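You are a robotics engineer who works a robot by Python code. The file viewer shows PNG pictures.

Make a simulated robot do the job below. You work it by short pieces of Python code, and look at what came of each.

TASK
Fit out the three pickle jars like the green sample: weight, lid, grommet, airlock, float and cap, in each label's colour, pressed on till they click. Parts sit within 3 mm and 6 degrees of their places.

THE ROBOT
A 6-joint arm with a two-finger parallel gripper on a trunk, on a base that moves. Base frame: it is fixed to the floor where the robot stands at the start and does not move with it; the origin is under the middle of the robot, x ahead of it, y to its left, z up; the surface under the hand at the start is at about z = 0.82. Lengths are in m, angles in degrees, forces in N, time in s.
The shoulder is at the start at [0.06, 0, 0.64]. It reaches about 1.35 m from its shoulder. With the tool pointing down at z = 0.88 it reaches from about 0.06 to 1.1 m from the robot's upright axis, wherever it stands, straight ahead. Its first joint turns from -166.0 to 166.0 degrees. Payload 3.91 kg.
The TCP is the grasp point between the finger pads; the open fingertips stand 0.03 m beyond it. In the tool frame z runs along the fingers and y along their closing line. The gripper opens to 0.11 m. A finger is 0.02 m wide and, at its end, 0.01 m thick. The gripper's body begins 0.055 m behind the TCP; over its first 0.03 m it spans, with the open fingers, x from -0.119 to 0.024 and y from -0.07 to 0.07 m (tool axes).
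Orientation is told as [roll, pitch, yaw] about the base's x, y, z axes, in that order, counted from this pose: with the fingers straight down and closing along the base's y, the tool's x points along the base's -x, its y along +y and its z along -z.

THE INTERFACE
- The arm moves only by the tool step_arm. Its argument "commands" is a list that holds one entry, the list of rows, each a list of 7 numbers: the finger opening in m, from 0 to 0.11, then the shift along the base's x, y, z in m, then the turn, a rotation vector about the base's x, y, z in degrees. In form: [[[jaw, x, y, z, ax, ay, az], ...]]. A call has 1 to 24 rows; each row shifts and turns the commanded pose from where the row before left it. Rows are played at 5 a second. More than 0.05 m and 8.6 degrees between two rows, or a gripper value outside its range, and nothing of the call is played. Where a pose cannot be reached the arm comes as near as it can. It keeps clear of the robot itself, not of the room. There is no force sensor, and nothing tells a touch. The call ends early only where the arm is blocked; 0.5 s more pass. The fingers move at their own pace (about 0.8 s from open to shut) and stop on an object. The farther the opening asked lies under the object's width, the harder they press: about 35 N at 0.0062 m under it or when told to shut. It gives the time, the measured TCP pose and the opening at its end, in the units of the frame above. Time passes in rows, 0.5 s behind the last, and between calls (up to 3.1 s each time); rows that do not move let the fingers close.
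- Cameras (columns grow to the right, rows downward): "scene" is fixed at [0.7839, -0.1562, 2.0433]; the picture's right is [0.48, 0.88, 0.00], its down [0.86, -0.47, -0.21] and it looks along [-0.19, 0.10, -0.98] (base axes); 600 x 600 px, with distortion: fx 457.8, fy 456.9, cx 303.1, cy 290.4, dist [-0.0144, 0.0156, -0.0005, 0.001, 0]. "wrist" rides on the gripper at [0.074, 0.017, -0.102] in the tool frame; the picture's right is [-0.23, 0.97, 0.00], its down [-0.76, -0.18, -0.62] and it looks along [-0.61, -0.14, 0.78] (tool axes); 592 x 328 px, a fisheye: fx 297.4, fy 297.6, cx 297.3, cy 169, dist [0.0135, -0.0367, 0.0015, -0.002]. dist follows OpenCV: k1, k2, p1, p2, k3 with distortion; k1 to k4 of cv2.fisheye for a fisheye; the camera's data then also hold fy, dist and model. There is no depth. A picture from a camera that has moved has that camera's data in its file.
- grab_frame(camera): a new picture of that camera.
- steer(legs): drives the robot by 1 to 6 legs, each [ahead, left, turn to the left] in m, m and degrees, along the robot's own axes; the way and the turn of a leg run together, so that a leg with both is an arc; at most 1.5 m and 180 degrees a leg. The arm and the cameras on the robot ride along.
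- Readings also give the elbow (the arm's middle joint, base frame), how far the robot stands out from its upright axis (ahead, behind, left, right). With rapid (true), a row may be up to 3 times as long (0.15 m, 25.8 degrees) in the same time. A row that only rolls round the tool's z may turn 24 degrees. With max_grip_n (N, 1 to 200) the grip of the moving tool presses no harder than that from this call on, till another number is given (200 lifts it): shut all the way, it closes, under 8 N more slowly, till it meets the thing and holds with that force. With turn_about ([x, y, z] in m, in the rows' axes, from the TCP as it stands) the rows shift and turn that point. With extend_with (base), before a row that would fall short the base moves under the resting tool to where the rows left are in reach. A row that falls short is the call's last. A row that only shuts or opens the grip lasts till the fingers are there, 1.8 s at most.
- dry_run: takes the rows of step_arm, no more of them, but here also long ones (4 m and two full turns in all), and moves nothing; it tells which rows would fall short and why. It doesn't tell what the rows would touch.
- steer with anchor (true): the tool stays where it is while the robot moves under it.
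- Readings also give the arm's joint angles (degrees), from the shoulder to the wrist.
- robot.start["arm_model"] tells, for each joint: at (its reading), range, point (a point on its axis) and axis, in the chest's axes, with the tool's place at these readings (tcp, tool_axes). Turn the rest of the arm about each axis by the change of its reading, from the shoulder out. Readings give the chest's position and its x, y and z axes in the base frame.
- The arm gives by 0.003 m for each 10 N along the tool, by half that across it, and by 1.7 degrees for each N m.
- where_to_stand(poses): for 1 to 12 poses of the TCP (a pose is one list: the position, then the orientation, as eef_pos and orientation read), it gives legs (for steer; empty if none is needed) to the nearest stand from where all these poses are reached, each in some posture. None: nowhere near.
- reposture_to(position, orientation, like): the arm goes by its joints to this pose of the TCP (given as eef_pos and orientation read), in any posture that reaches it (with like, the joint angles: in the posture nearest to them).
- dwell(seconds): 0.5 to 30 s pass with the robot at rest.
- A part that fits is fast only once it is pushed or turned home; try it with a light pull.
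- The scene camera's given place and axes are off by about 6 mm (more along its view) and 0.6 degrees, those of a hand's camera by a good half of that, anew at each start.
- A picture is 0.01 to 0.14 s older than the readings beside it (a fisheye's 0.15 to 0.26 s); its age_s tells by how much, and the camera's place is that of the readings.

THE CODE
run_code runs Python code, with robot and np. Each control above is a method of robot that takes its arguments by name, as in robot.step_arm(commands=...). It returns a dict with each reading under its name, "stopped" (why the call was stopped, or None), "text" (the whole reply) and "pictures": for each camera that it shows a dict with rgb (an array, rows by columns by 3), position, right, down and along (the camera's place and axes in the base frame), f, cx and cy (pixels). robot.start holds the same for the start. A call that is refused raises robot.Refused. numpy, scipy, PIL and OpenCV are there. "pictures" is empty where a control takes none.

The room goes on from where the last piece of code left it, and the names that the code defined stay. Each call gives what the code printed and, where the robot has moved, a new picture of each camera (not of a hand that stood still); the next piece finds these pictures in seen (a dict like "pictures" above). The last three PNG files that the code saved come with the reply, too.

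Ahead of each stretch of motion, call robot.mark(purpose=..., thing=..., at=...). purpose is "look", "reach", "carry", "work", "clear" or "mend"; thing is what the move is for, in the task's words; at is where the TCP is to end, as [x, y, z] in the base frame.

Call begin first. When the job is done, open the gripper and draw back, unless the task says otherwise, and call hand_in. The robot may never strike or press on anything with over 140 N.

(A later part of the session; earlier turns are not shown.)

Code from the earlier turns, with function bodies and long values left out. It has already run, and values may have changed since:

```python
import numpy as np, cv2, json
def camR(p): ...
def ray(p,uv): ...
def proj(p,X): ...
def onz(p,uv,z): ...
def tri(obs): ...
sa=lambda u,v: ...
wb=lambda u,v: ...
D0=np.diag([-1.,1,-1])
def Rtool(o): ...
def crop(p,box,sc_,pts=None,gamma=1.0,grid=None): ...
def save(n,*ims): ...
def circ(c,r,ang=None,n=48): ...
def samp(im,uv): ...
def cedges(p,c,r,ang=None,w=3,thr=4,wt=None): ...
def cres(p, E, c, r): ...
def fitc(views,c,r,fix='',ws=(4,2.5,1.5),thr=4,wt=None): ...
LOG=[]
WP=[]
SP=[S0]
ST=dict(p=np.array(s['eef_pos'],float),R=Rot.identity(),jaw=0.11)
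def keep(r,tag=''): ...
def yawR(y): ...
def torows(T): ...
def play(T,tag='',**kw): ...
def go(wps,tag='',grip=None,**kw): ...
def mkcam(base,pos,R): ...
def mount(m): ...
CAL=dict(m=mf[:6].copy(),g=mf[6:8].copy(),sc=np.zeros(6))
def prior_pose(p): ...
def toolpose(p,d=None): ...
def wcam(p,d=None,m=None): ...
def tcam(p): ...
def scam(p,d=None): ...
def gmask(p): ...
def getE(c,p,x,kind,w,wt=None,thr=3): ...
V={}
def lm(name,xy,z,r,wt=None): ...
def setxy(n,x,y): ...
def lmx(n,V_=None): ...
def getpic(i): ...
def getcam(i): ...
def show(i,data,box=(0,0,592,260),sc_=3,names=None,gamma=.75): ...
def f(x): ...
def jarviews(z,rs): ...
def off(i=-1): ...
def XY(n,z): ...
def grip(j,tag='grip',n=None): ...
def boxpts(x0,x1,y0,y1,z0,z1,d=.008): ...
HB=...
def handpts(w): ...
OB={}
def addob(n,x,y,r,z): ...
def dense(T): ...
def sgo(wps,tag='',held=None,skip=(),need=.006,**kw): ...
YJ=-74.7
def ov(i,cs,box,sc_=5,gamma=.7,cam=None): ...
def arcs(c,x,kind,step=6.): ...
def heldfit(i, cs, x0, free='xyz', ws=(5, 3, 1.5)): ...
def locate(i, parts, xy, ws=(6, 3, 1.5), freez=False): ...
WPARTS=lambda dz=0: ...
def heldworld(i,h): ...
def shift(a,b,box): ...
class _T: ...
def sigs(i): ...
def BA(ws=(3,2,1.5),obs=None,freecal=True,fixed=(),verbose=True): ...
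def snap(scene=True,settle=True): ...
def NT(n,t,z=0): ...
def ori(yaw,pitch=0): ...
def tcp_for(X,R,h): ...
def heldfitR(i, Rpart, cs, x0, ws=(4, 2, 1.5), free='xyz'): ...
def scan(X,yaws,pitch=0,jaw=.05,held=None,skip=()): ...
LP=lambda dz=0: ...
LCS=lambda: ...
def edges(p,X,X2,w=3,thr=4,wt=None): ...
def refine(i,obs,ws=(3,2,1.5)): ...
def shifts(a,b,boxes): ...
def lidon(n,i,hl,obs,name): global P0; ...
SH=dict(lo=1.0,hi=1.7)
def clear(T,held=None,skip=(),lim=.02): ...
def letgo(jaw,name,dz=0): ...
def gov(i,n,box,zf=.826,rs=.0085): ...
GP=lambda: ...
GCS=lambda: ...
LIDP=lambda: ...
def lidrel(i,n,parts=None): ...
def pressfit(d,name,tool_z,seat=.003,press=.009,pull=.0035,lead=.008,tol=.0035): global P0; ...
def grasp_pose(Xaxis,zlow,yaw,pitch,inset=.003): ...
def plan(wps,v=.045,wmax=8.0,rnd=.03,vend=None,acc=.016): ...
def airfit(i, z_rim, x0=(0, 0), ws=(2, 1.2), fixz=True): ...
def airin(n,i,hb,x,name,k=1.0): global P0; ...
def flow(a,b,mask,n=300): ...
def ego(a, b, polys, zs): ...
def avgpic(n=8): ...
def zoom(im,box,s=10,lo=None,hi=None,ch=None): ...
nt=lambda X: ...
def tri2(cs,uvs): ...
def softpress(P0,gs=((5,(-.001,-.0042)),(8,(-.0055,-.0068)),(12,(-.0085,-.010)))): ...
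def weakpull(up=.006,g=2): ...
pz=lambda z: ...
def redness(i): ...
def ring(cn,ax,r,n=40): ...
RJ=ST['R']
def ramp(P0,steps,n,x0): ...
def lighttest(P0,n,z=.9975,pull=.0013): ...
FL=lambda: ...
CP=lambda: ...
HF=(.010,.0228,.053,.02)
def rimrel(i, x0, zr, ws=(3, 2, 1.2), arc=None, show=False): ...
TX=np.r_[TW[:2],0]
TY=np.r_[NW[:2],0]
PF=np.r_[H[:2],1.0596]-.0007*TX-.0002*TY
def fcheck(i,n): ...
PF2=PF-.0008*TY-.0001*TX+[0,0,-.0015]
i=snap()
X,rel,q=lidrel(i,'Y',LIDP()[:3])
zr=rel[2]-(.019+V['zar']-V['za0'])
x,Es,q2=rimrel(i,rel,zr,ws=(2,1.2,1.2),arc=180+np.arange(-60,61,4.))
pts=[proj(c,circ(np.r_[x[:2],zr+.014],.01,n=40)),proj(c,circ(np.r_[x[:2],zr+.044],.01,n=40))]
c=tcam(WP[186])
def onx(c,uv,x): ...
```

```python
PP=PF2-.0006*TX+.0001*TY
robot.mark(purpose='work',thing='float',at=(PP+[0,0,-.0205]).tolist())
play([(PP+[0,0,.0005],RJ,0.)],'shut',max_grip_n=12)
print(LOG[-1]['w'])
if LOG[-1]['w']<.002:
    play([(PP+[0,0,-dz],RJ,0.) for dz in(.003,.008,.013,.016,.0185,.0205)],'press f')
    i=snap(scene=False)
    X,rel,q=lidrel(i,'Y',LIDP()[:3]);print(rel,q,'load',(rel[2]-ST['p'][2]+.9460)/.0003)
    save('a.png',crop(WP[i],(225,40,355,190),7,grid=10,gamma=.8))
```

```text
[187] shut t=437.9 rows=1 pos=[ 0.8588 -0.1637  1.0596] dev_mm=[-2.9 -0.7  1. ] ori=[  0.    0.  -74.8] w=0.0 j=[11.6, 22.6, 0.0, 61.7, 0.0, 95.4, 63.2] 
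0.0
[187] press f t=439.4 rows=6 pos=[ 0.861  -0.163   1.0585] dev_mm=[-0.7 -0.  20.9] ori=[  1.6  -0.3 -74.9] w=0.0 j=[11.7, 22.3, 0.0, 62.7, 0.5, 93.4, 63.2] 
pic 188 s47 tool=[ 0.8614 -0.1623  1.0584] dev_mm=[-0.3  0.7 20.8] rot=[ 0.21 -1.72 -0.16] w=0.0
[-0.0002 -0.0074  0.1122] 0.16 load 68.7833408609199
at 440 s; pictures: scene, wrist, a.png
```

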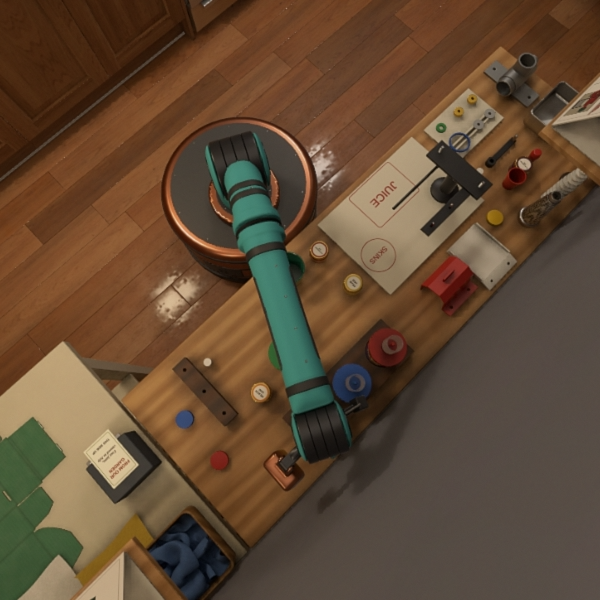

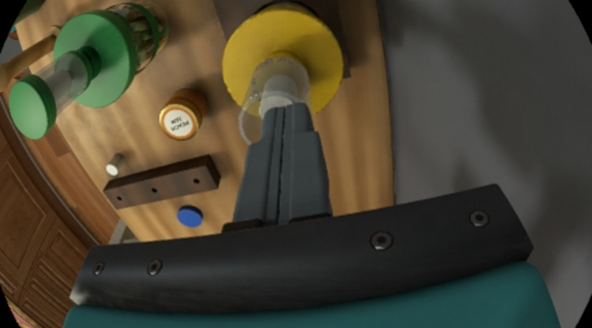

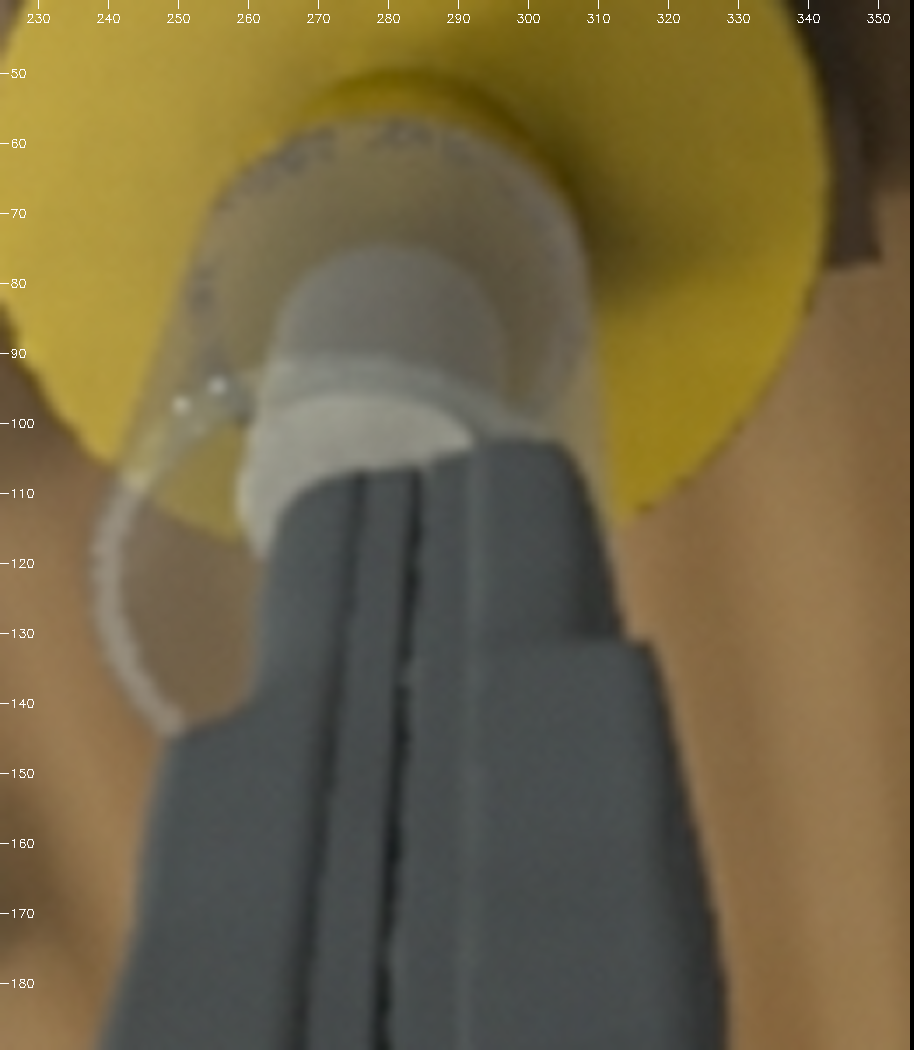

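```python
robot.mark(purpose='mend',thing='yellow airlock',at=(PP+[0,0,.008]).tolist())
play([(PP+[0,0,-dz],RJ,j_) for dz,j_ in((.015,0),(.009,0),(.003,0),(-.003,0),(-.008,.034))],'back off')
i=snap()
X,rel,q=lidrel(i,'Y',LIDP()[:3]);zr=rel[2]-(.019+V['zar']-V['za0'])
x,Es,q2=rimrel(i,rel,zr,ws=(3,2,1.2),arc=180+np.arange(-100,101,4.));print(X,rel,q,x,q2)
c=tcam(WP[i])
pts=[proj(c,circ(np.r_[x[:2],zr+.014],.01,n=40)),proj(c,circ(np.r_[x[:2],zr+.044],.01,n=40)),proj(c,circ(np.r_[rel[:2],zr],V['rar'],n=40))]
save('a.png',crop(WP[i],(235,30,345,160),7,grid=10,gamma=.9),crop(WP[i],(235,30,345,160),7,pts=pts,grid=10,gamma=.9))
```

```text
[188] back off t=441.3 rows=5 pos=[ 0.8599 -0.1648  1.0655] dev_mm=[-1.8 -1.8 -0.6] ori=[  0.   -0.1 -74.8] w=0.0339 j=[11.6, 22.7, 0.0, 60.9, 0.0, 96.1, 63.2] 
pic 189 s48 tool=[ 0.8605 -0.1648  1.0659] dev_mm=[-1.2 -1.8 -0.2] rot=[-0.05 -0.06 -0.15] w=0.0339
[ 0.86   -0.1643  0.9462] [ 0.0007 -0.0005  0.1197] 0.18 [ 0.0008 -0.0013  0.0375] 0.26
at 442 s; pictures: scene, wrist, a.png
```

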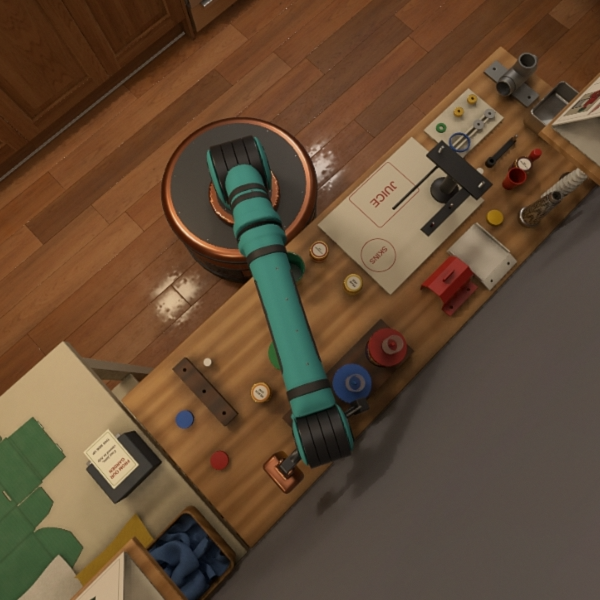

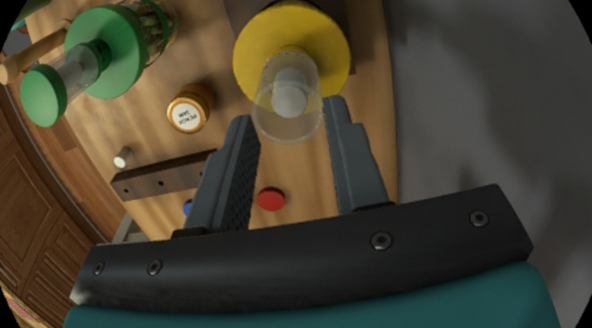

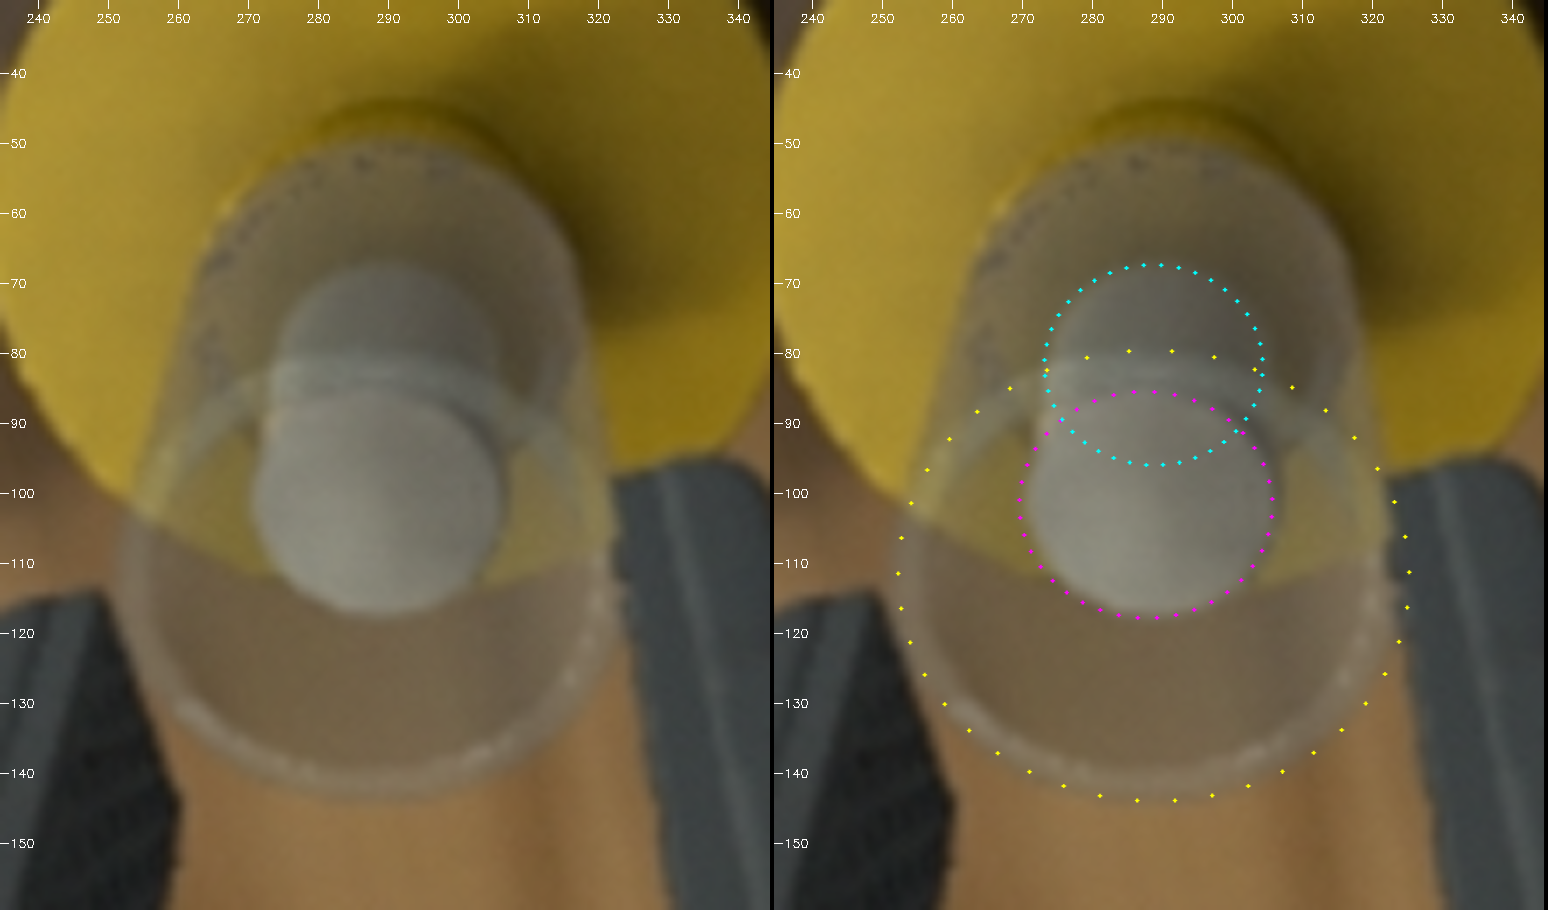

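```python
obf1=OB.pop('f1')
GF=np.array([.6023+.0027,-.3367+.0018,.8726])+.0006*TY
p=ST['p'].copy()
wps=[(p+[-.02,-.022,.008],YJ,.036),(GF*[1,1,0]+[.07,.01,1.02],YJ,.036),(GF+[0,0,.06],YJ,.036),(GF,YJ,.036)]
T=plan(wps,vend=.005)
print(len(T),clear(dense(T),None,()))
```

```text
13 {('fingers', 'aYj'): (0.008, 0)}
at 442 s; pictures: none, as the robot has not moved
```

```python
robot.mark(purpose='reach',thing='float',at=GF.tolist())
play(T,'reach f1')
i=snap()
x,Es,q=heldfit(i,[(0,V['rf'],'all',None)],(0,0,.0228),free='xy',ws=(4,2,1.5));print(x,q,len(Es[0]))
```

```text
[189] reach f1 t=444.8 rows=13 pos=[ 0.6027 -0.3357  0.8737] dev_mm=[-2.9 -1.   1.1] ori=[ -0.1  -0.1 -74.7] w=0.036 j=[31.8, 5.8, 0.0, 104.3, -0.1, 69.8, 43.0] 
pic 190 s49 tool=[ 0.604  -0.3367  0.8737] dev_mm=[-1.5 -2.   1.1] rot=[-0.09  0.03 -0.02] w=0.036
[ 0.0002 -0.0016  0.0228] 0.35225441861601464 59
at 445 s; pictures: scene, wrist
```

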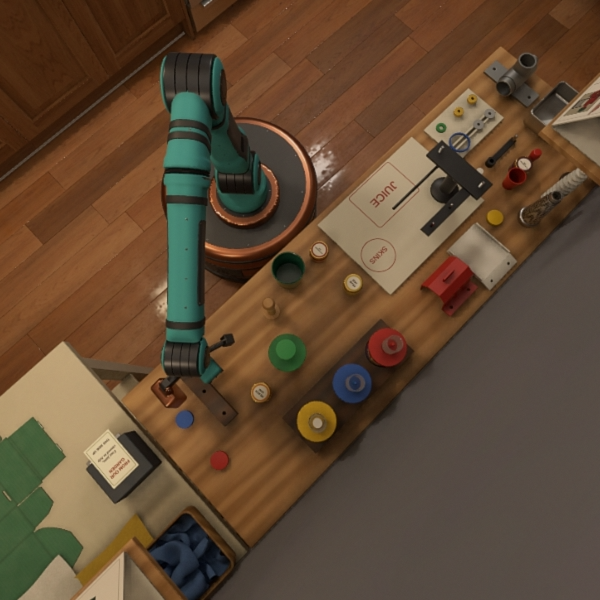

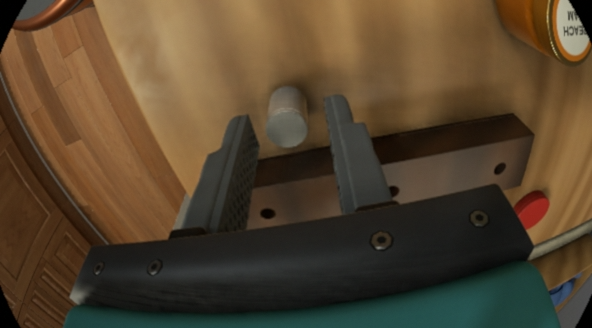

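```python
GF2=GF-.0016*TY+[0,0,-.0004]
play([(GF2,RJ,.026),(GF2,RJ,0.)],'grip f1',max_grip_n=6)
H=np.array([.8257+.0024,-.0488+.0014,1.092])
wps=[(GF2+[0,0,.08],YJ,0),(np.array([.70,-.25,1.085]),YJ,0),(H+[-.025,-.04,.022],YJ,0),(H,YJ,0)]
T=plan(wps,vend=.004,acc=.012)
print(len(T),clear(dense(T),HF,()),LOG[-1]['w'])
def fhover(i,n):
    X,rel,q=lidrel(i,n,LIDP()[:3]);zr=rel[2]-(.019+V['zar']-V['za0'])
    x,Es,q2=rimrel(i,rel,zr,ws=(2,1.2,1.2))
    xt,Et,q3=heldfit(i,[(0,V['rf'],np.arange(-50,51,5.),None)],(0,0,.0228),free='xy',ws=(2.5,1.5))
    xf,Ef,q4=heldfit(i,[(0,V['rf'],180+np.arange(-70,71,7.),None)],(0,0,.0525),free='xy',ws=(2.5,1.5))
    print('lid',X,rel,q,'rim',x,q2,'ftop',xt,round(q3,2),'fbot',xf,round(q4,2))
    save('a.png',crop(WP[i],(245,30,335,155),8,pts=Es+Et+Ef,grid=10,gamma=.9));return x,xt,xf
if .018<LOG[-1]['w']<.022:
    robot.mark(purpose='carry',thing='float',at=H.tolist())
    play(T,'carry f1')
    i=snap();xr,xt,xf=fhover(i,'B')
```

```text
[190] grip f1 t=446.8 rows=2 pos=[ 0.6021 -0.3388  0.8729] dev_mm=[-1.9 -3.6  0.7] ori=[ -0.2   0.2 -74.7] w=0.0198 j=[31.9, 5.8, 0.0, 104.3, 0.0, 70.0, 42.8] 
16 {('held', 'aBj'): (0.009, 31)} 0.0198
[190] carry f1 t=450.9 rows=16 pos=[ 0.825  -0.0482  1.0915] dev_mm=[-3.1 -0.8 -0.5] ori=[ -0.2   0.2 -74.7] w=0.0198 j=[3.6, 17.8, 0.0, 65.4, 0.1, 96.8, 71.1] 
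pic 191 s50 tool=[ 0.8254 -0.0481  1.0929] dev_mm=[-2.7 -0.7  0.9] rot=[ 0.12  0.2  -0.01] w=0.0198
lid [ 0.8244 -0.0486  0.947 ] [-0.0006 -0.0007  0.1459] 0.19 rim [-0.0008 -0.0011  0.0637] 0.21 ftop [0.     0.0001 0.0228] 0.1 fbot [-0.0001 -0.      0.0525] 0.09
at 451 s; pictures: scene, wrist, a.png
```

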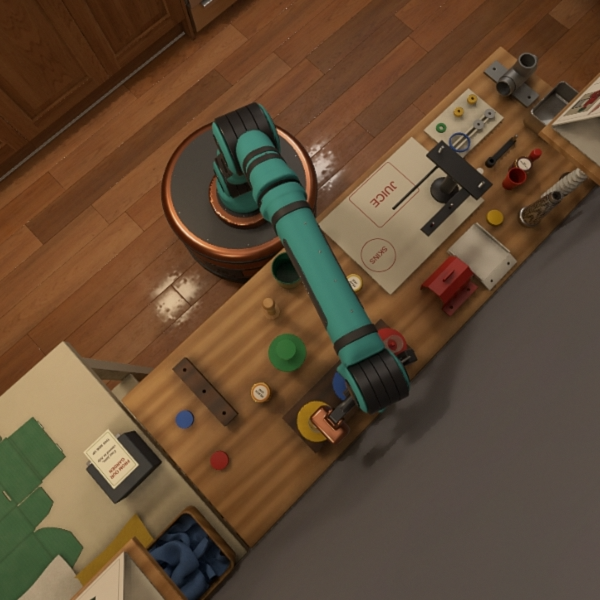

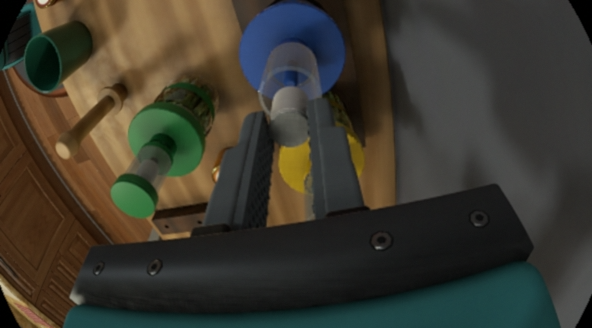

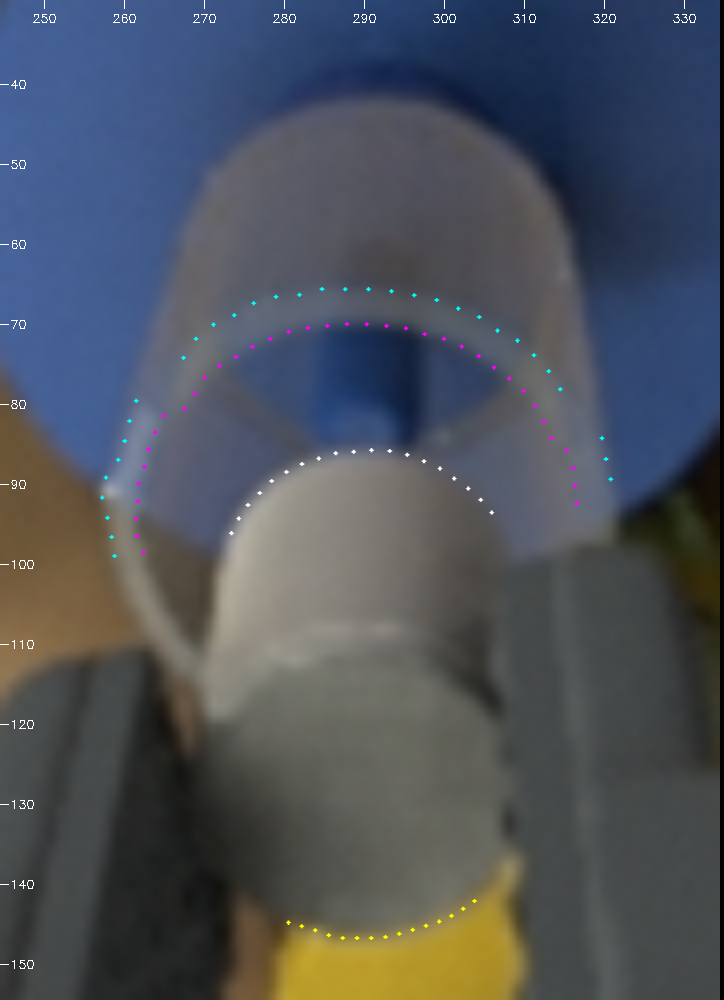

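```python
def flower(H,xr,xt,n):
    PF=np.r_[H[:2],H[2]-(xr[2]-.0305)]+(xr[0]-xt[0])*TX+(xr[1]-.0003)*TY
    robot.mark(purpose='carry',thing='float',at=PF.tolist())
    play([(PF+[0,0,dz],RJ,0.) for dz in(.028,.020,.011,.005,.0015,0)],'lower f')
    i=snap(scene=False)
    X,rel,q=lidrel(i,n,LIDP()[:3]);zr=rel[2]-(.019+V['zar']-V['za0'])
    x,Es,q2=rimrel(i,rel,zr,ws=(2,1.2,1.2),arc=180+np.arange(-60,61,4.));print('lid',rel,q,'rim',x,q2)
    return PF,x
def frelease(PF,n,jaw=.05):
    robot.mark(purpose='clear',thing='float',at=PF.tolist())
    play([(PF,RJ,jaw)],'release f')
    i=snap()
    X,rel,q=lidrel(i,n,LIDP()[:3]);zr=rel[2]-(.019+V['zar']-V['za0'])
    x,Es,q2=rimrel(i,rel,zr,ws=(2,1.2,1.2),arc=180+np.arange(-60,61,4.));print(X,rel,x,q2)
    c=tcam(WP[i])
    pts=[proj(c,circ(np.r_[x[:2],zr+.014],.01,n=40)),proj(c,circ(np.r_[x[:2],zr+.044],.01,n=40))]
    save('a.png',crop(WP[i],(235,40,345,160),7,grid=10,gamma=.9),crop(WP[i],(235,40,345,160),7,pts=pts,grid=10,gamma=.9))
    return i
PF,x=flower(H,xr,xt,'B')
if np.hypot(x[0]-xt[0],x[1])<.001: frelease(PF,'B',.036)
```

```text
[191] lower f t=453.0 rows=6 pos=[ 0.8256 -0.0509  1.0597] dev_mm=[-1.3 -2.4  0.9] ori=[ -0.2   0.2 -74.7] w=0.0198 j=[3.8, 17.0, 0.0, 70.0, 0.1, 93.0, 71.0] 
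pic 192 s50 tool=[ 0.8254 -0.0501  1.0597] dev_mm=[-1.5 -1.6  0.9] rot=[ 0.15  0.18 -0.03] w=0.0198
lid [0.0007 0.0008 0.1126] 0.24 rim [0.0009 0.0005 0.0304] 0.26
at 453 s; pictures: scene, wrist
```

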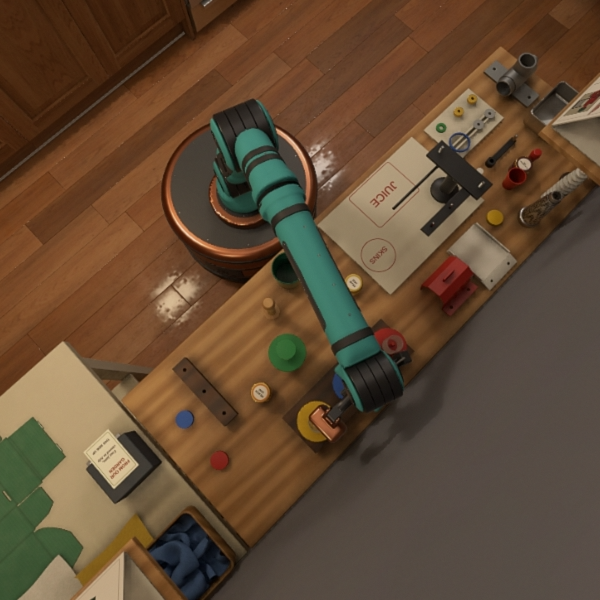

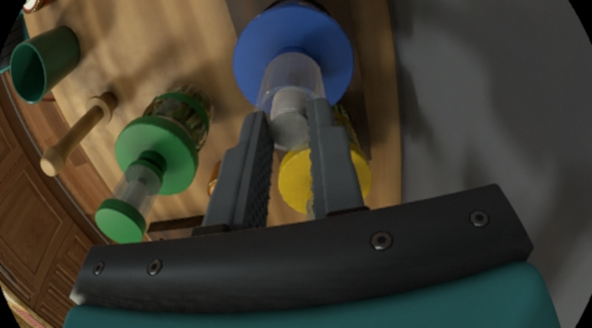

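```python
PF=PF+.0006*TX+.0003*TY
play([(PF,RJ,0.)],'trim')
i=frelease(PF,'B',.036)
```

```text
[192] trim t=453.7 rows=1 pos=[ 0.8256 -0.0509  1.0596] dev_mm=[-1.5 -3.   0.8] ori=[ -0.2   0.2 -74.7] w=0.0198 j=[3.8, 17.0, 0.0, 70.0, 0.1, 93.0, 71.0] 
[192] release f t=454.4 rows=1 pos=[ 0.8257 -0.0504  1.0592] dev_mm=[-1.4 -2.5  0.4] ori=[ -0.1  -0.1 -74.7] w=0.036 j=[3.7, 16.9, 0.0, 70.2, -0.1, 92.6, 71.0] 
pic 193 s51 tool=[ 0.8258 -0.0497  1.0594] dev_mm=[-1.2 -1.9  0.6] rot=[-0.05  0.09 -0.03] w=0.036
[ 0.8257 -0.0491  0.947 ] [0.0007 0.0003 0.1124] [0.0005 0.0002 0.0302] 0.2
at 455 s; pictures: scene, wrist, a.png
```

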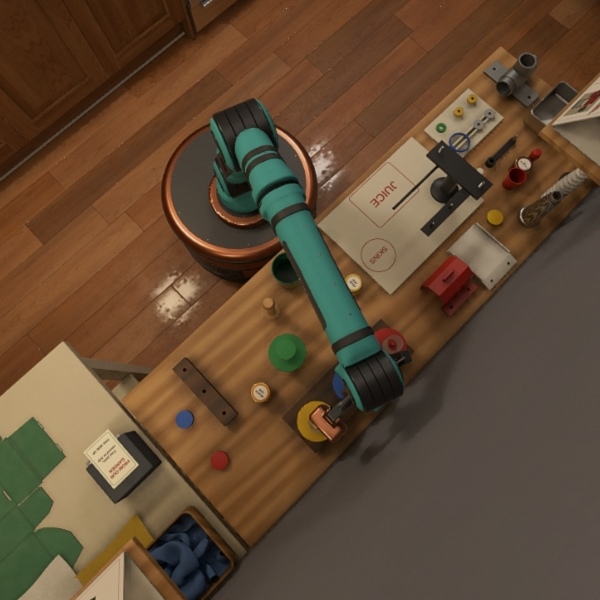

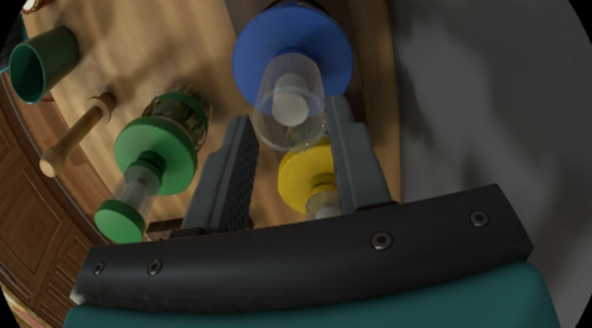

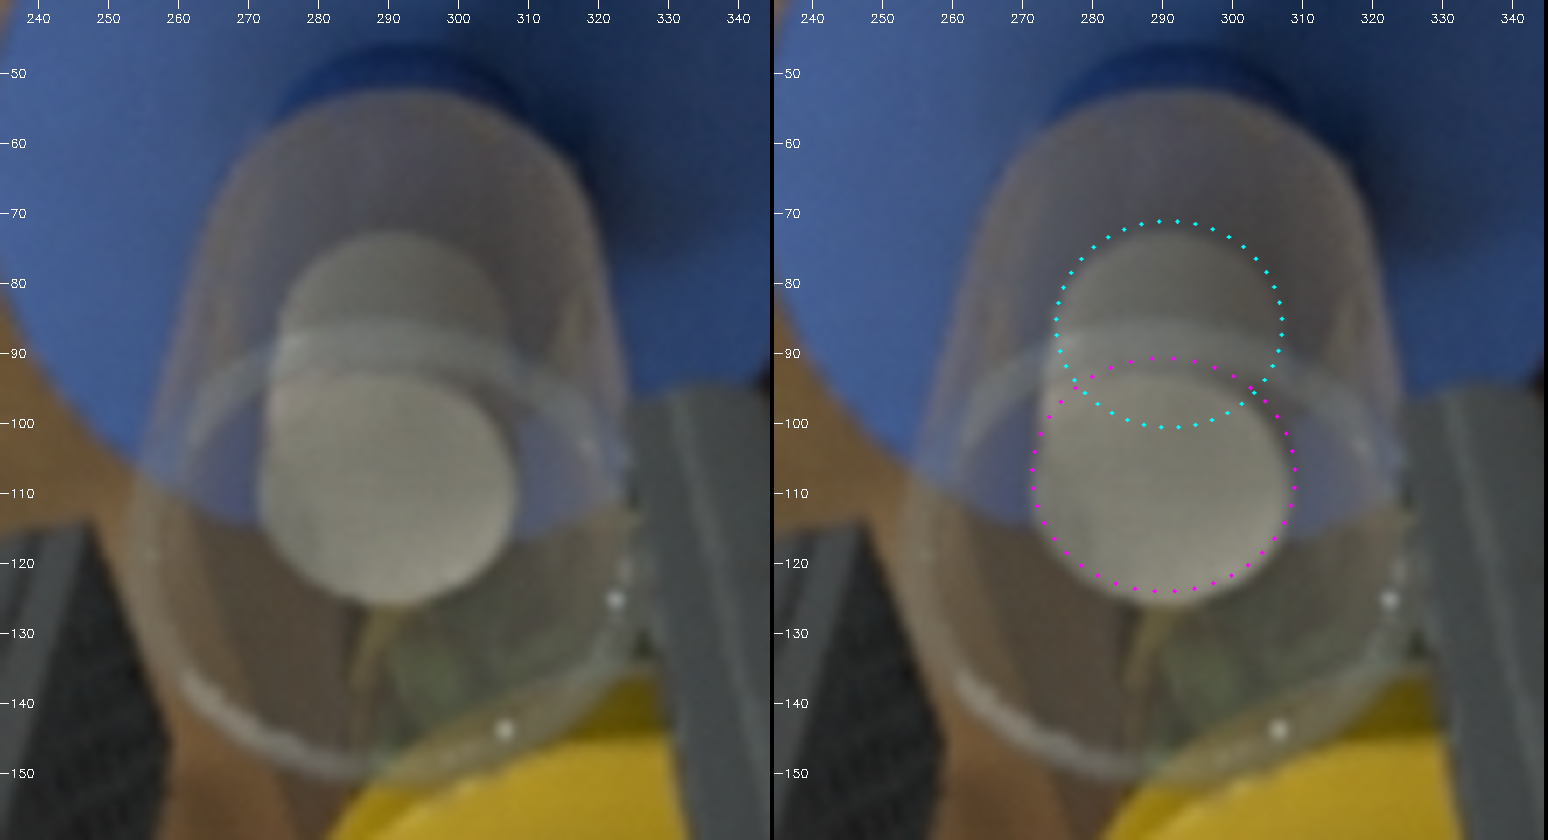

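```python
ims=np.mean([s['rgb'].astype(np.float32) for s in SP[-10:]],0).astype(np.uint8)
save('a.png',crop(ims,(400,40,600,280),5.5,grid=10,gamma=.75))
save('b.png',crop(ims,(415,125,545,245),10,grid=10,gamma=.6))
print(SH)
print({k:(v.min(0).round(3),v.max(0).round(3)) for k,v in HB.items()})
print({k:np.round(v,3) for k,v in OB.items()})
```

```text
{'lo': 1.0, 'hi': 1.7}
{'body': (array([-0.03 , -0.062, -0.135]), array([ 0.028,  0.062, -0.055])), 'bracket': (array([-0.119, -0.036, -0.135]), array([-0.024,  0.036, -0.055])), 'cam': (array([ 0.03 ,  0.003, -0.15 ]), array([ 0.094,  0.035, -0.088])), 'wrist': (array([-0.055, -0.055, -0.27 ]), array([ 0.055,  0.055, -0.13 ]))}
{'jY': array([ 0.859, -0.163,  0.045,  0.948]), 'jB': array([ 0.825, -0.048,  0.045,  0.948]), 'jR': array([0.795, 0.069, 0.045, 0.948]), 'smp': array([ 0.687, -0.146,  0.046,  0.94 ]), 'smptop': array([ 0.687, -0.146,  0.023,  1.028]), 'jam': array([ 0.734, -0.254,  0.026,  0.872]), 'box1': array([ 0.69 , -0.62 ,  0.06 ,  0.897]), 'box2': array([ 0.745, -0.61 ,  0.06 ,  0.897]), 'guard0': array([0.731, 0.283, 0.03 , 0.885]), 'guardb0': array([0.775, 0.295, 0.025, 0.865]), 'guard1': array([0.723, 0.312, 0.03 , 0.885]), 'guardb1': array([0.767, 0.324, 0.025, 0.865]), 'guard2': array([0.715, 0.341, 0.03 , 0.885]), 'guardb2': array([0.759, 0.353, 0.025, 0.865]), 'guardh': array([0.714, 0.307, 0.02 , 0.903]), 'pestle': array([ 0.563, -0.13 ,  0.016,  0.966]), 'mug': array([ 0.5  , -0.041,  0.042,  0.925]), 'jam2': array([0.61 , 0.092, 0.023, 0.872]), 'jam3': array([0.482, 0.061, 0.027, 0.865]), 'jBc': array([ 0.826, -0.047,  0.016,  0.967]), 'basket0': array([ 0.94 , -0.555,  0.04 ,  0.887]), 'basket1': array([ 0.988, -0.542,  0.04 ,  0.887]), 'basket2': array([ 1.036, -0.529,  0.04 ,  0.887]), 'jYc':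 array([ 0.86 , -0.163,  0.016,  0.967]), 'jRc': array([0.794, 0.068, 0.016, 0.966]), 'cR': array([ 0.831, -0.424,  0.023,  0.832]), 'cB': array([ 0.7  , -0.456,  0.023,  0.832]), 'rack0': array([ 0.577, -0.402,  0.026,  0.848]), 'rack1': array([ 0.605, -0.394,  0.026,  0.848]), 'rack2': array([ 0.634, -0.386,  0.026,  0.848]), 'rack3': array([ 0.663, -0.378,  0.026,  0.848]), 'rack4': array([ 0.692, -0.37 ,  0.026,  0.848]), 'rack5': array([ 0.721, -0.363,  0.026,  0.848]), 'rack6': array([ 0.75 , -0.355,  0.026,  0.848]), 'tray0': array([ 0.866, -0.188,  0.068,  0.846]), 'tray1': array([ 0.853, -0.14 ,  0.068,  0.846]), 'tray2': array([ 0.839, -0.092,  0.068,  0.846]), 'tray3': array([ 0.826, -0.044,  0.068,  0.846]), 'tray4': array([0.813, 0.005, 0.068, 0.846]), 'tray5': array([0.8  , 0.053, 0.068, 0.846]), 'tray6': array([0.787, 0.101, 0.068, 0.846]), 'aRj': array([0.794, 0.068, 0.019, 1.03 ]), 'aBj': array([ 0.826, -0.049,  0.019,  1.03 ]), 'aYj': array([ 0.86 , -0.163,  0.019,  1.03 ])}
at 455 s; pictures: a.png, b.png
```

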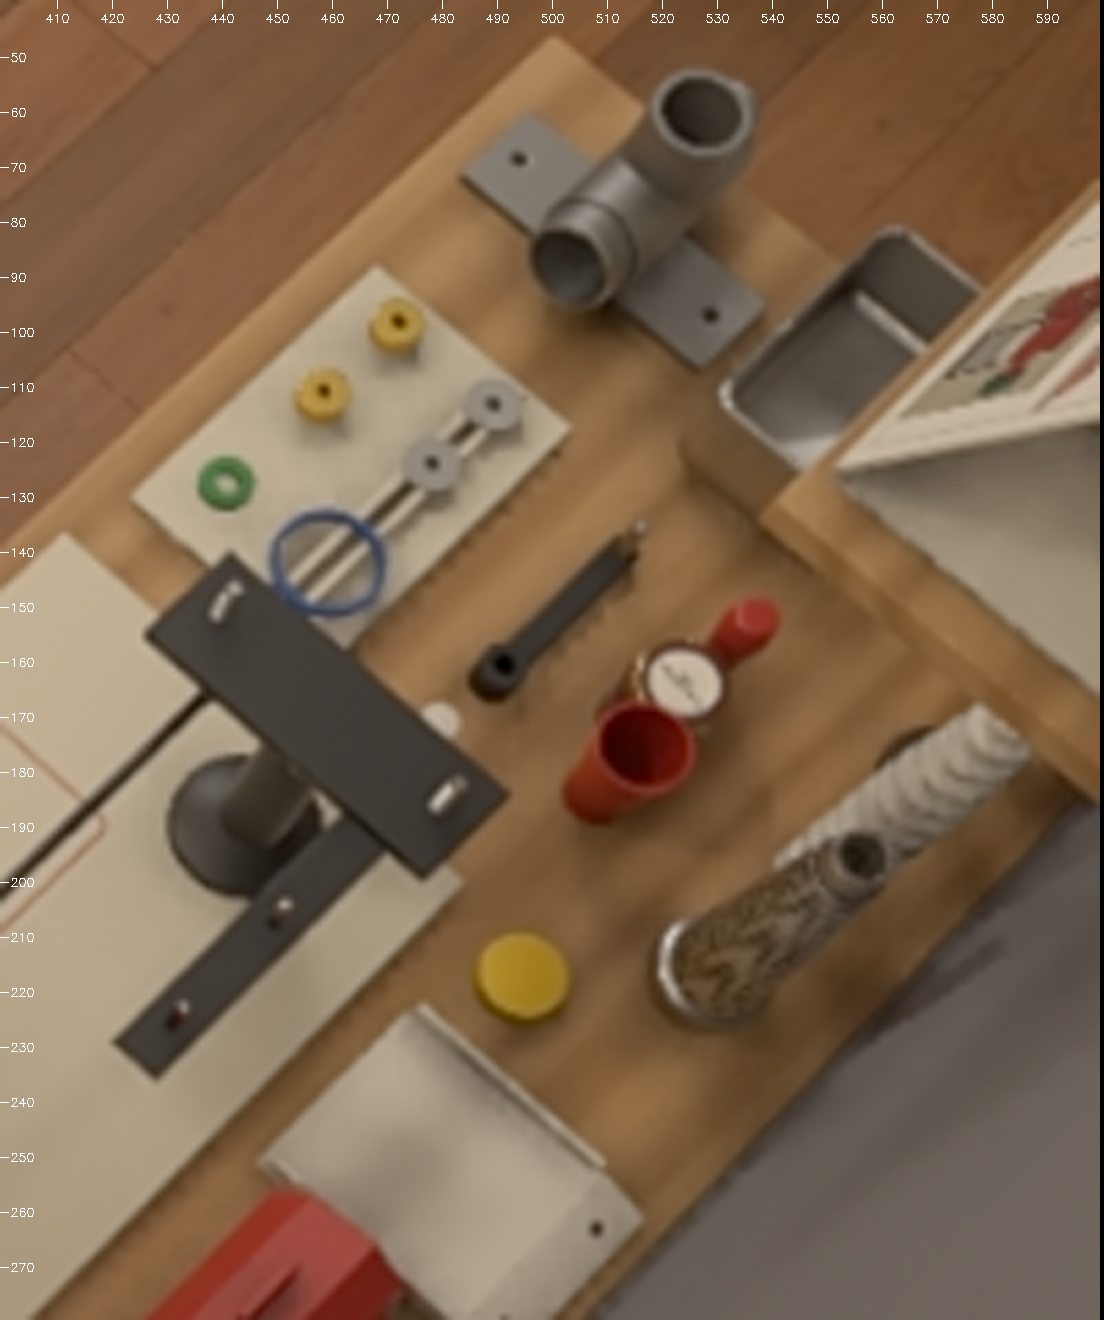

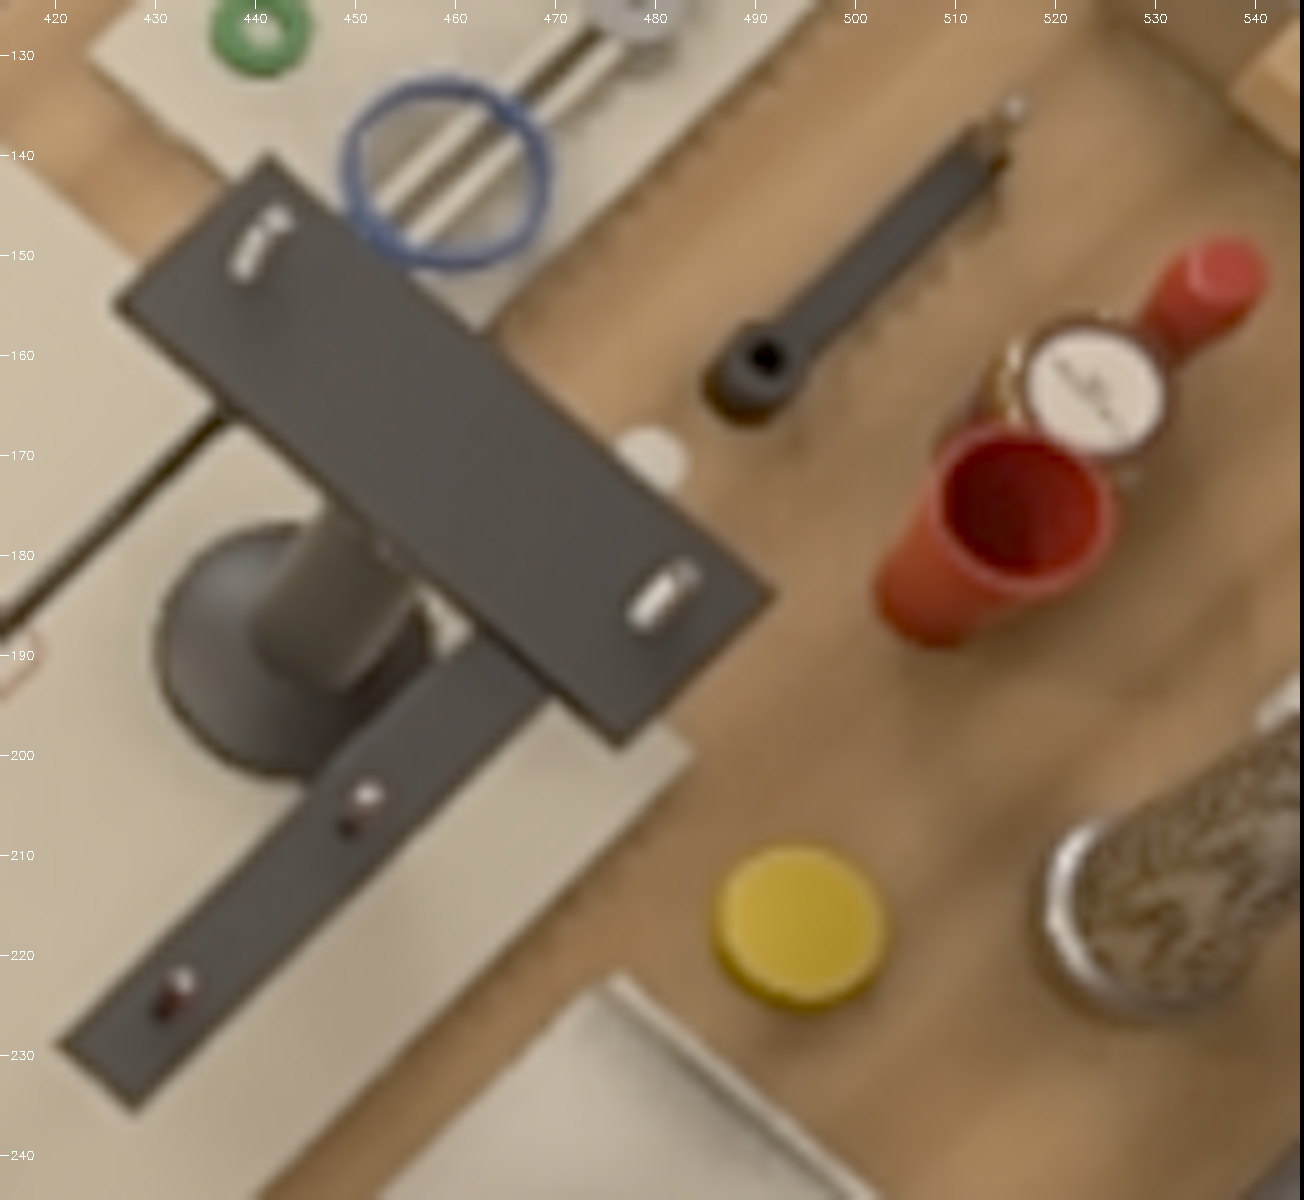

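```python
sc=getcam('s%d'%(len(SP)-1))
def S(uv,z):return np.ravel(onz(sc,uv,z))
def hgt(b,t,zb=.82):
    B=S(b,zb);zs=np.linspace(.82,1.3,481);d=[np.linalg.norm(S(t,z)[:2]-B[:2]) for z in zs];k=int(np.argmin(d));return B,zs[k],d[k]
for nm,b,t in(('stand',(443.5,189.5),(459,169.6)),('hopper',(508,183.5),(516.5,175.5)),('sieve',(529,215),(556,195.5)),('crank',(488.7,163),(491,160.5))):
    B,z,d=hgt(b,t);print(nm,B,nt(B),round(z,3),round(d,4))
for nm,uv,z in(('float',(479.5,171),.8496),('cY',(494.5,216.5),.831),('jam',(524,163.5),.872),('redh',(537,152),.90),('auger',(581,173),1.0),('shelf',(538,133.5),1.0),('shelf',(538,133.5),1.2),('shelf',(538,133.5),1.3),('shelf2',(600,186),1.2)):
    print(nm,S(uv,z),nt(S(uv,z)))
for z in(.93,.95,.97):print(z,[np.round(nt(S(uv,z))[0,:2],3) for uv in((441.5,140),(426,155),(476.5,199.5),(492,184))])
for z in(.88,.92):print('arm',z,[np.round(nt(S(uv,z))[0,:2],3) for uv in((420,229),(428,235.5),(470,194),(402,201),(437,165))])
print(ST['txt'])
```

```text
stand [0.4909 0.4664 0.82  ] [[0.5966 0.3203 0.82  ]] 0.945 0.0025
hopper [0.5652 0.6383 0.82  ] [[0.7136 0.4666 0.82  ]] 0.872 0.0008
sieve [0.6734 0.6357 0.82  ] [[0.8172 0.4354 0.82  ]] 0.957 0.0019
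crank [0.4851 0.6258 0.82  ] [[0.633  0.4757 0.82  ]] 0.835 0.0006
float [0.5    0.5702 0.8496] [[0.6327 0.4181 0.8496]]
cY [0.631  0.5414 0.831 ] [[0.7515 0.3557 0.831 ]]
jam [0.5464 0.6771 0.872 ] [[0.7057 0.5089 0.872 ]]
redh [0.5411 0.7076 0.9   ] [[0.7086 0.5397 0.9   ]]
auger [0.6608 0.6929 1.    ] [[0.8202 0.494  1.    ]]
shelf [0.5214 0.6628 1.    ] [[0.6778 0.5018 1.    ]]
shelf [0.5708 0.5039 1.2   ] [[0.6836 0.3354 1.2   ]]
shelf [0.5955 0.4244 1.3   ] [[0.6864 0.2522 1.3   ]]
shelf2 [0.7239 0.5442 1.2   ] [[0.8419 0.3339 1.2   ]]
0.93 [array([0.508, 0.361]), array([0.509, 0.299]), array([0.685, 0.299]), array([0.685, 0.361])]
0.95 [array([0.512, 0.348]), array([0.512, 0.287]), array([0.685, 0.287]), array([0.685, 0.348])]
0.97 [array([0.516, 0.335]), array([0.516, 0.275]), array([0.686, 0.275]), array([0.686, 0.335])]
arm 0.88 [array([0.634, 0.158]), array([0.661, 0.159]), array([0.661, 0.328]), array([0.546, 0.182]), array([0.541, 0.328])]
arm 0.92 [array([0.636, 0.14 ]), array([0.662, 0.141]), array([0.663, 0.305]), array([0.552, 0.163]), array([0.547, 0.304])]
time_s: 454.9
eef_pos: [0.8258, -0.0504, 1.0592]
orientation: [-0.2, -0.1, -74.7]
width: 0.036
joint angles: [3.7, 17.0, 0.0, 70.1, -0.1, 92.7, 71.0]
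elbow: [0.2733, -0.0158, 1.1924]
robot x, y, heading: [-0.0009, 0.0009, 0.1]
stands out: [0.899, 0.305, 0.305, 0.305]
chest position: [0.0617, -0.0004, 0.6393]
chest axes: [[1.0, 0.0, -0.0044], [0.0, 1.0, 0.0002], [0.0044, -0.0002, 1.0]]
at 455 s; pictures: none, as the robot has not moved
```

```python
def vcam(pos,R):
    M=yawR(R).as_matrix()@D0;a,B=mount(CAL['m']);return mkcam(WP[-1],np.array(pos)+M@a,M@B)
MK=gmask(WP[-1])
PTS={'sh1.0':S((538,133.5),1.0),'sh1.1':S((538,133.5),1.1),'sh1.2':S((538,133.5),1.2),'sh1.3':S((538,133.5),1.3),'sh1.4':S((538,133.5),1.4),
 'stA':NT(.512,.35,.945),'stB':NT(.685,.35,.945),'stC':NT(.685,.29,.945),'float':NT(.633,.418,.85),'cY':NT(.7515,.356,.83),'sieve':NT(.817,.435,.957)}
def view(pos,R):
    c=vcam(pos,R);o={}
    for k,X in PTS.items():
        u,v=proj(c,X)[0];ok=0<=u<592 and 0<=v<328 and MK[int(v),int(u)]>0
        o[k]=(int(u),int(v),'+' if ok else '-')
    print(np.round(nt(pos)[0],2),o)
for pos,R in((NT(.47,.20,1.2),ori(60,-35)),(NT(.47,.25,1.2),ori(70,-35)),(NT(.45,.30,1.15),ori(60,-30)),(NT(.48,.35,1.12),ori(75,-30)),(NT(.50,.42,1.12),ori(105,0)),(NT(.50,.25,1.2),ori(105,-30)),(NT(.50,.3,1.15),ori(105,-30))):view(pos,R)
```

```text
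[0.47 0.2  1.2 ] {'sh1.0': (355, 105, '-'), 'sh1.1': (328, 155, '+'), 'sh1.2': (288, 226, '-'), 'sh1.3': (235, 318, '-'), 'sh1.4': (179, 410, '-'), 'stA': (347, -14, '-'), 'stB': (275, 60, '+'), 'stC': (241, 52, '+'), 'float': (319, 13, '+'), 'cY': (255, 36, '+'), 'sieve': (279, 113, '+')}
[0.47 0.25 1.2 ] {'sh1.0': (300, 107, '+'), 'sh1.1': (266, 156, '+'), 'sh1.2': (217, 230, '-'), 'sh1.3': (156, 328, '-'), 'sh1.4': (105, 420, '-'), 'stA': (301, -24, '-'), 'stB': (219, 53, '+'), 'stC': (183, 41, '+'), 'float': (271, 8, '+'), 'cY': (204, 28, '+'), 'sieve': (222, 111, '+')}
[0.45 0.3  1.15] {'sh1.0': (311, 146, '+'), 'sh1.1': (268, 207, '+'), 'sh1.2': (209, 290, '-'), 'sh1.3': (146, 381, '-'), 'sh1.4': (101, 444, '-'), 'stA': (277, 7, '+'), 'stB': (216, 98, '+'), 'stC': (175, 89, '+'), 'float': (271, 41, '+'), 'cY': (208, 68, '+'), 'sieve': (235, 152, '-')}
[0.48 0.35 1.12] {'sh1.0': (248, 155, '-'), 'sh1.1': (192, 224, '-'), 'sh1.2': (119, 322, '-'), 'sh1.3': (62, 414, '-'), 'sh1.4': (64, 440, '-'), 'stA': (238, -20, '-'), 'stB': (145, 85, '+'), 'stC': (100, 68, '+'), 'float': (219, 28, '+'), 'cY': (144, 52, '+'), 'sieve': (161, 153, '+')}
[0.5  0.42 1.12] {'sh1.0': (149, 183, '+'), 'sh1.1': (51, 190, '+'), 'sh1.2': (-62, 196, '-'), 'sh1.3': (217, 174, '-'), 'sh1.4': (1217, 111, '-'), 'stA': (259, -22, '-'), 'stB': (104, 41, '+'), 'stC': (86, -5, '-'), 'float': (193, 53, '+'), 'cY': (115, 39, '+'), 'sieve': (63, 141, '+')}
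[0.5  0.25 1.2 ] {'sh1.0': (202, 125, '+'), 'sh1.1': (168, 164, '+'), 'sh1.2': (113, 234, '+'), 'sh1.3': (45, 348, '-'), 'sh1.4': (50, 424, '-'), 'stA': (275, -3, '-'), 'stB': (151, 39, '+'), 'stC': (126, 10, '+'), 'float': (210, 17, '+'), 'cY': (134, 11, '+'), 'sieve': (116, 105, '+')}
[0.5  0.3  1.15] {'sh1.0': (185, 139, '+'), 'sh1.1': (139, 192, '+'), 'sh1.2': (71, 286, '-'), 'sh1.3': (25, 402, '-'), 'sh1.4': (123, 371, '-'), 'stA': (266, -13, '-'), 'stB': (120, 42, '+'), 'stC': (90, 8, '+'), 'float': (193, 14, '+'), 'cY': (110, 10, '+'), 'sieve': (90, 117, '+')}
at 455 s; pictures: none, as the robot has not moved
```

```python
addob('stand',*NT(.60,.32,0)[:2],.095,.975)
p=ST['p'].copy()
LK=NT(.50,.20,1.21)
wps=[(p-.035*TY+[0,0,.03],YJ,.036),(NT(.63,-.09,1.15),ori(0,0),.036),(LK,ori(95,-32),.036)]
T=plan(wps,wmax=8.4)
print(len(T),clear(dense(T),None,()))
r=robot.dry_run(commands=[torows(T[:24])]);print(r['text'][:600])
```

```text
24 {('fingers', 'aBj'): (0.0038, 0)}
every row is in reach
at 455 s; pictures: scene, wrist
```

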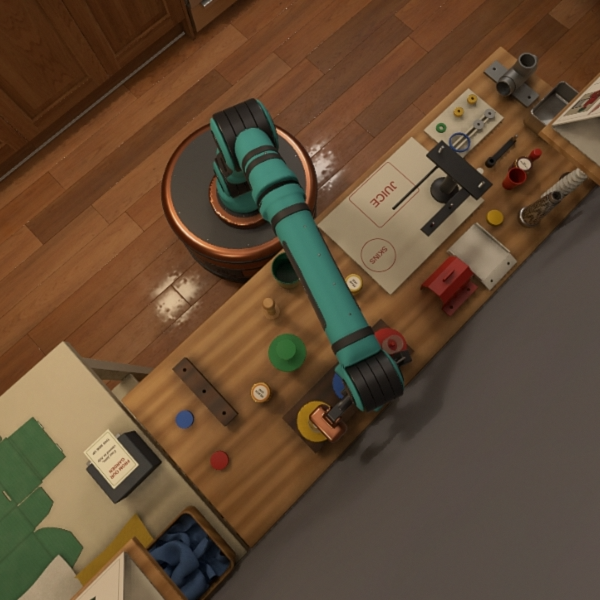

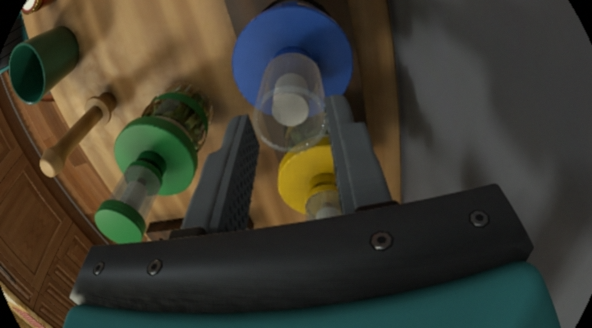

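```python
wps=[(p-.008*TY+[0,0,.035],YJ,.036),(NT(.63,-.09,1.15),ori(0,0),.036),(LK,ori(95,-32),.036)]
T=plan(wps,wmax=8.5,acc=.02)
print(len(T),clear(dense(T),None,()))
robot.mark(purpose='look',thing='float',at=LK.tolist())
play(T,'look left')
iL=snap()
save('a.png',crop(WP[iL],(0,0,400,328),3.5,grid=20,gamma=.75))
```

```text
23 {('fingers', 'aBj'): (0.0083, 0)}
[193] look left t=460.5 rows=23 pos=[0.4274 0.3232 1.2103] dev_mm=[-2.1 -1.6  0.3] ori=[  0.  -32.2  94.8] w=0.036 j=[-29.8, -13.7, 0.0, 91.8, 28.8, 87.2, -62.6] 
pic 194 s52 tool=[0.4276 0.3227 1.2105] dev_mm=[-1.9 -2.1  0.5] rot=[ 0.17  0.01 -0.29] w=0.036
at 461 s; pictures: scene, wrist, a.png
```

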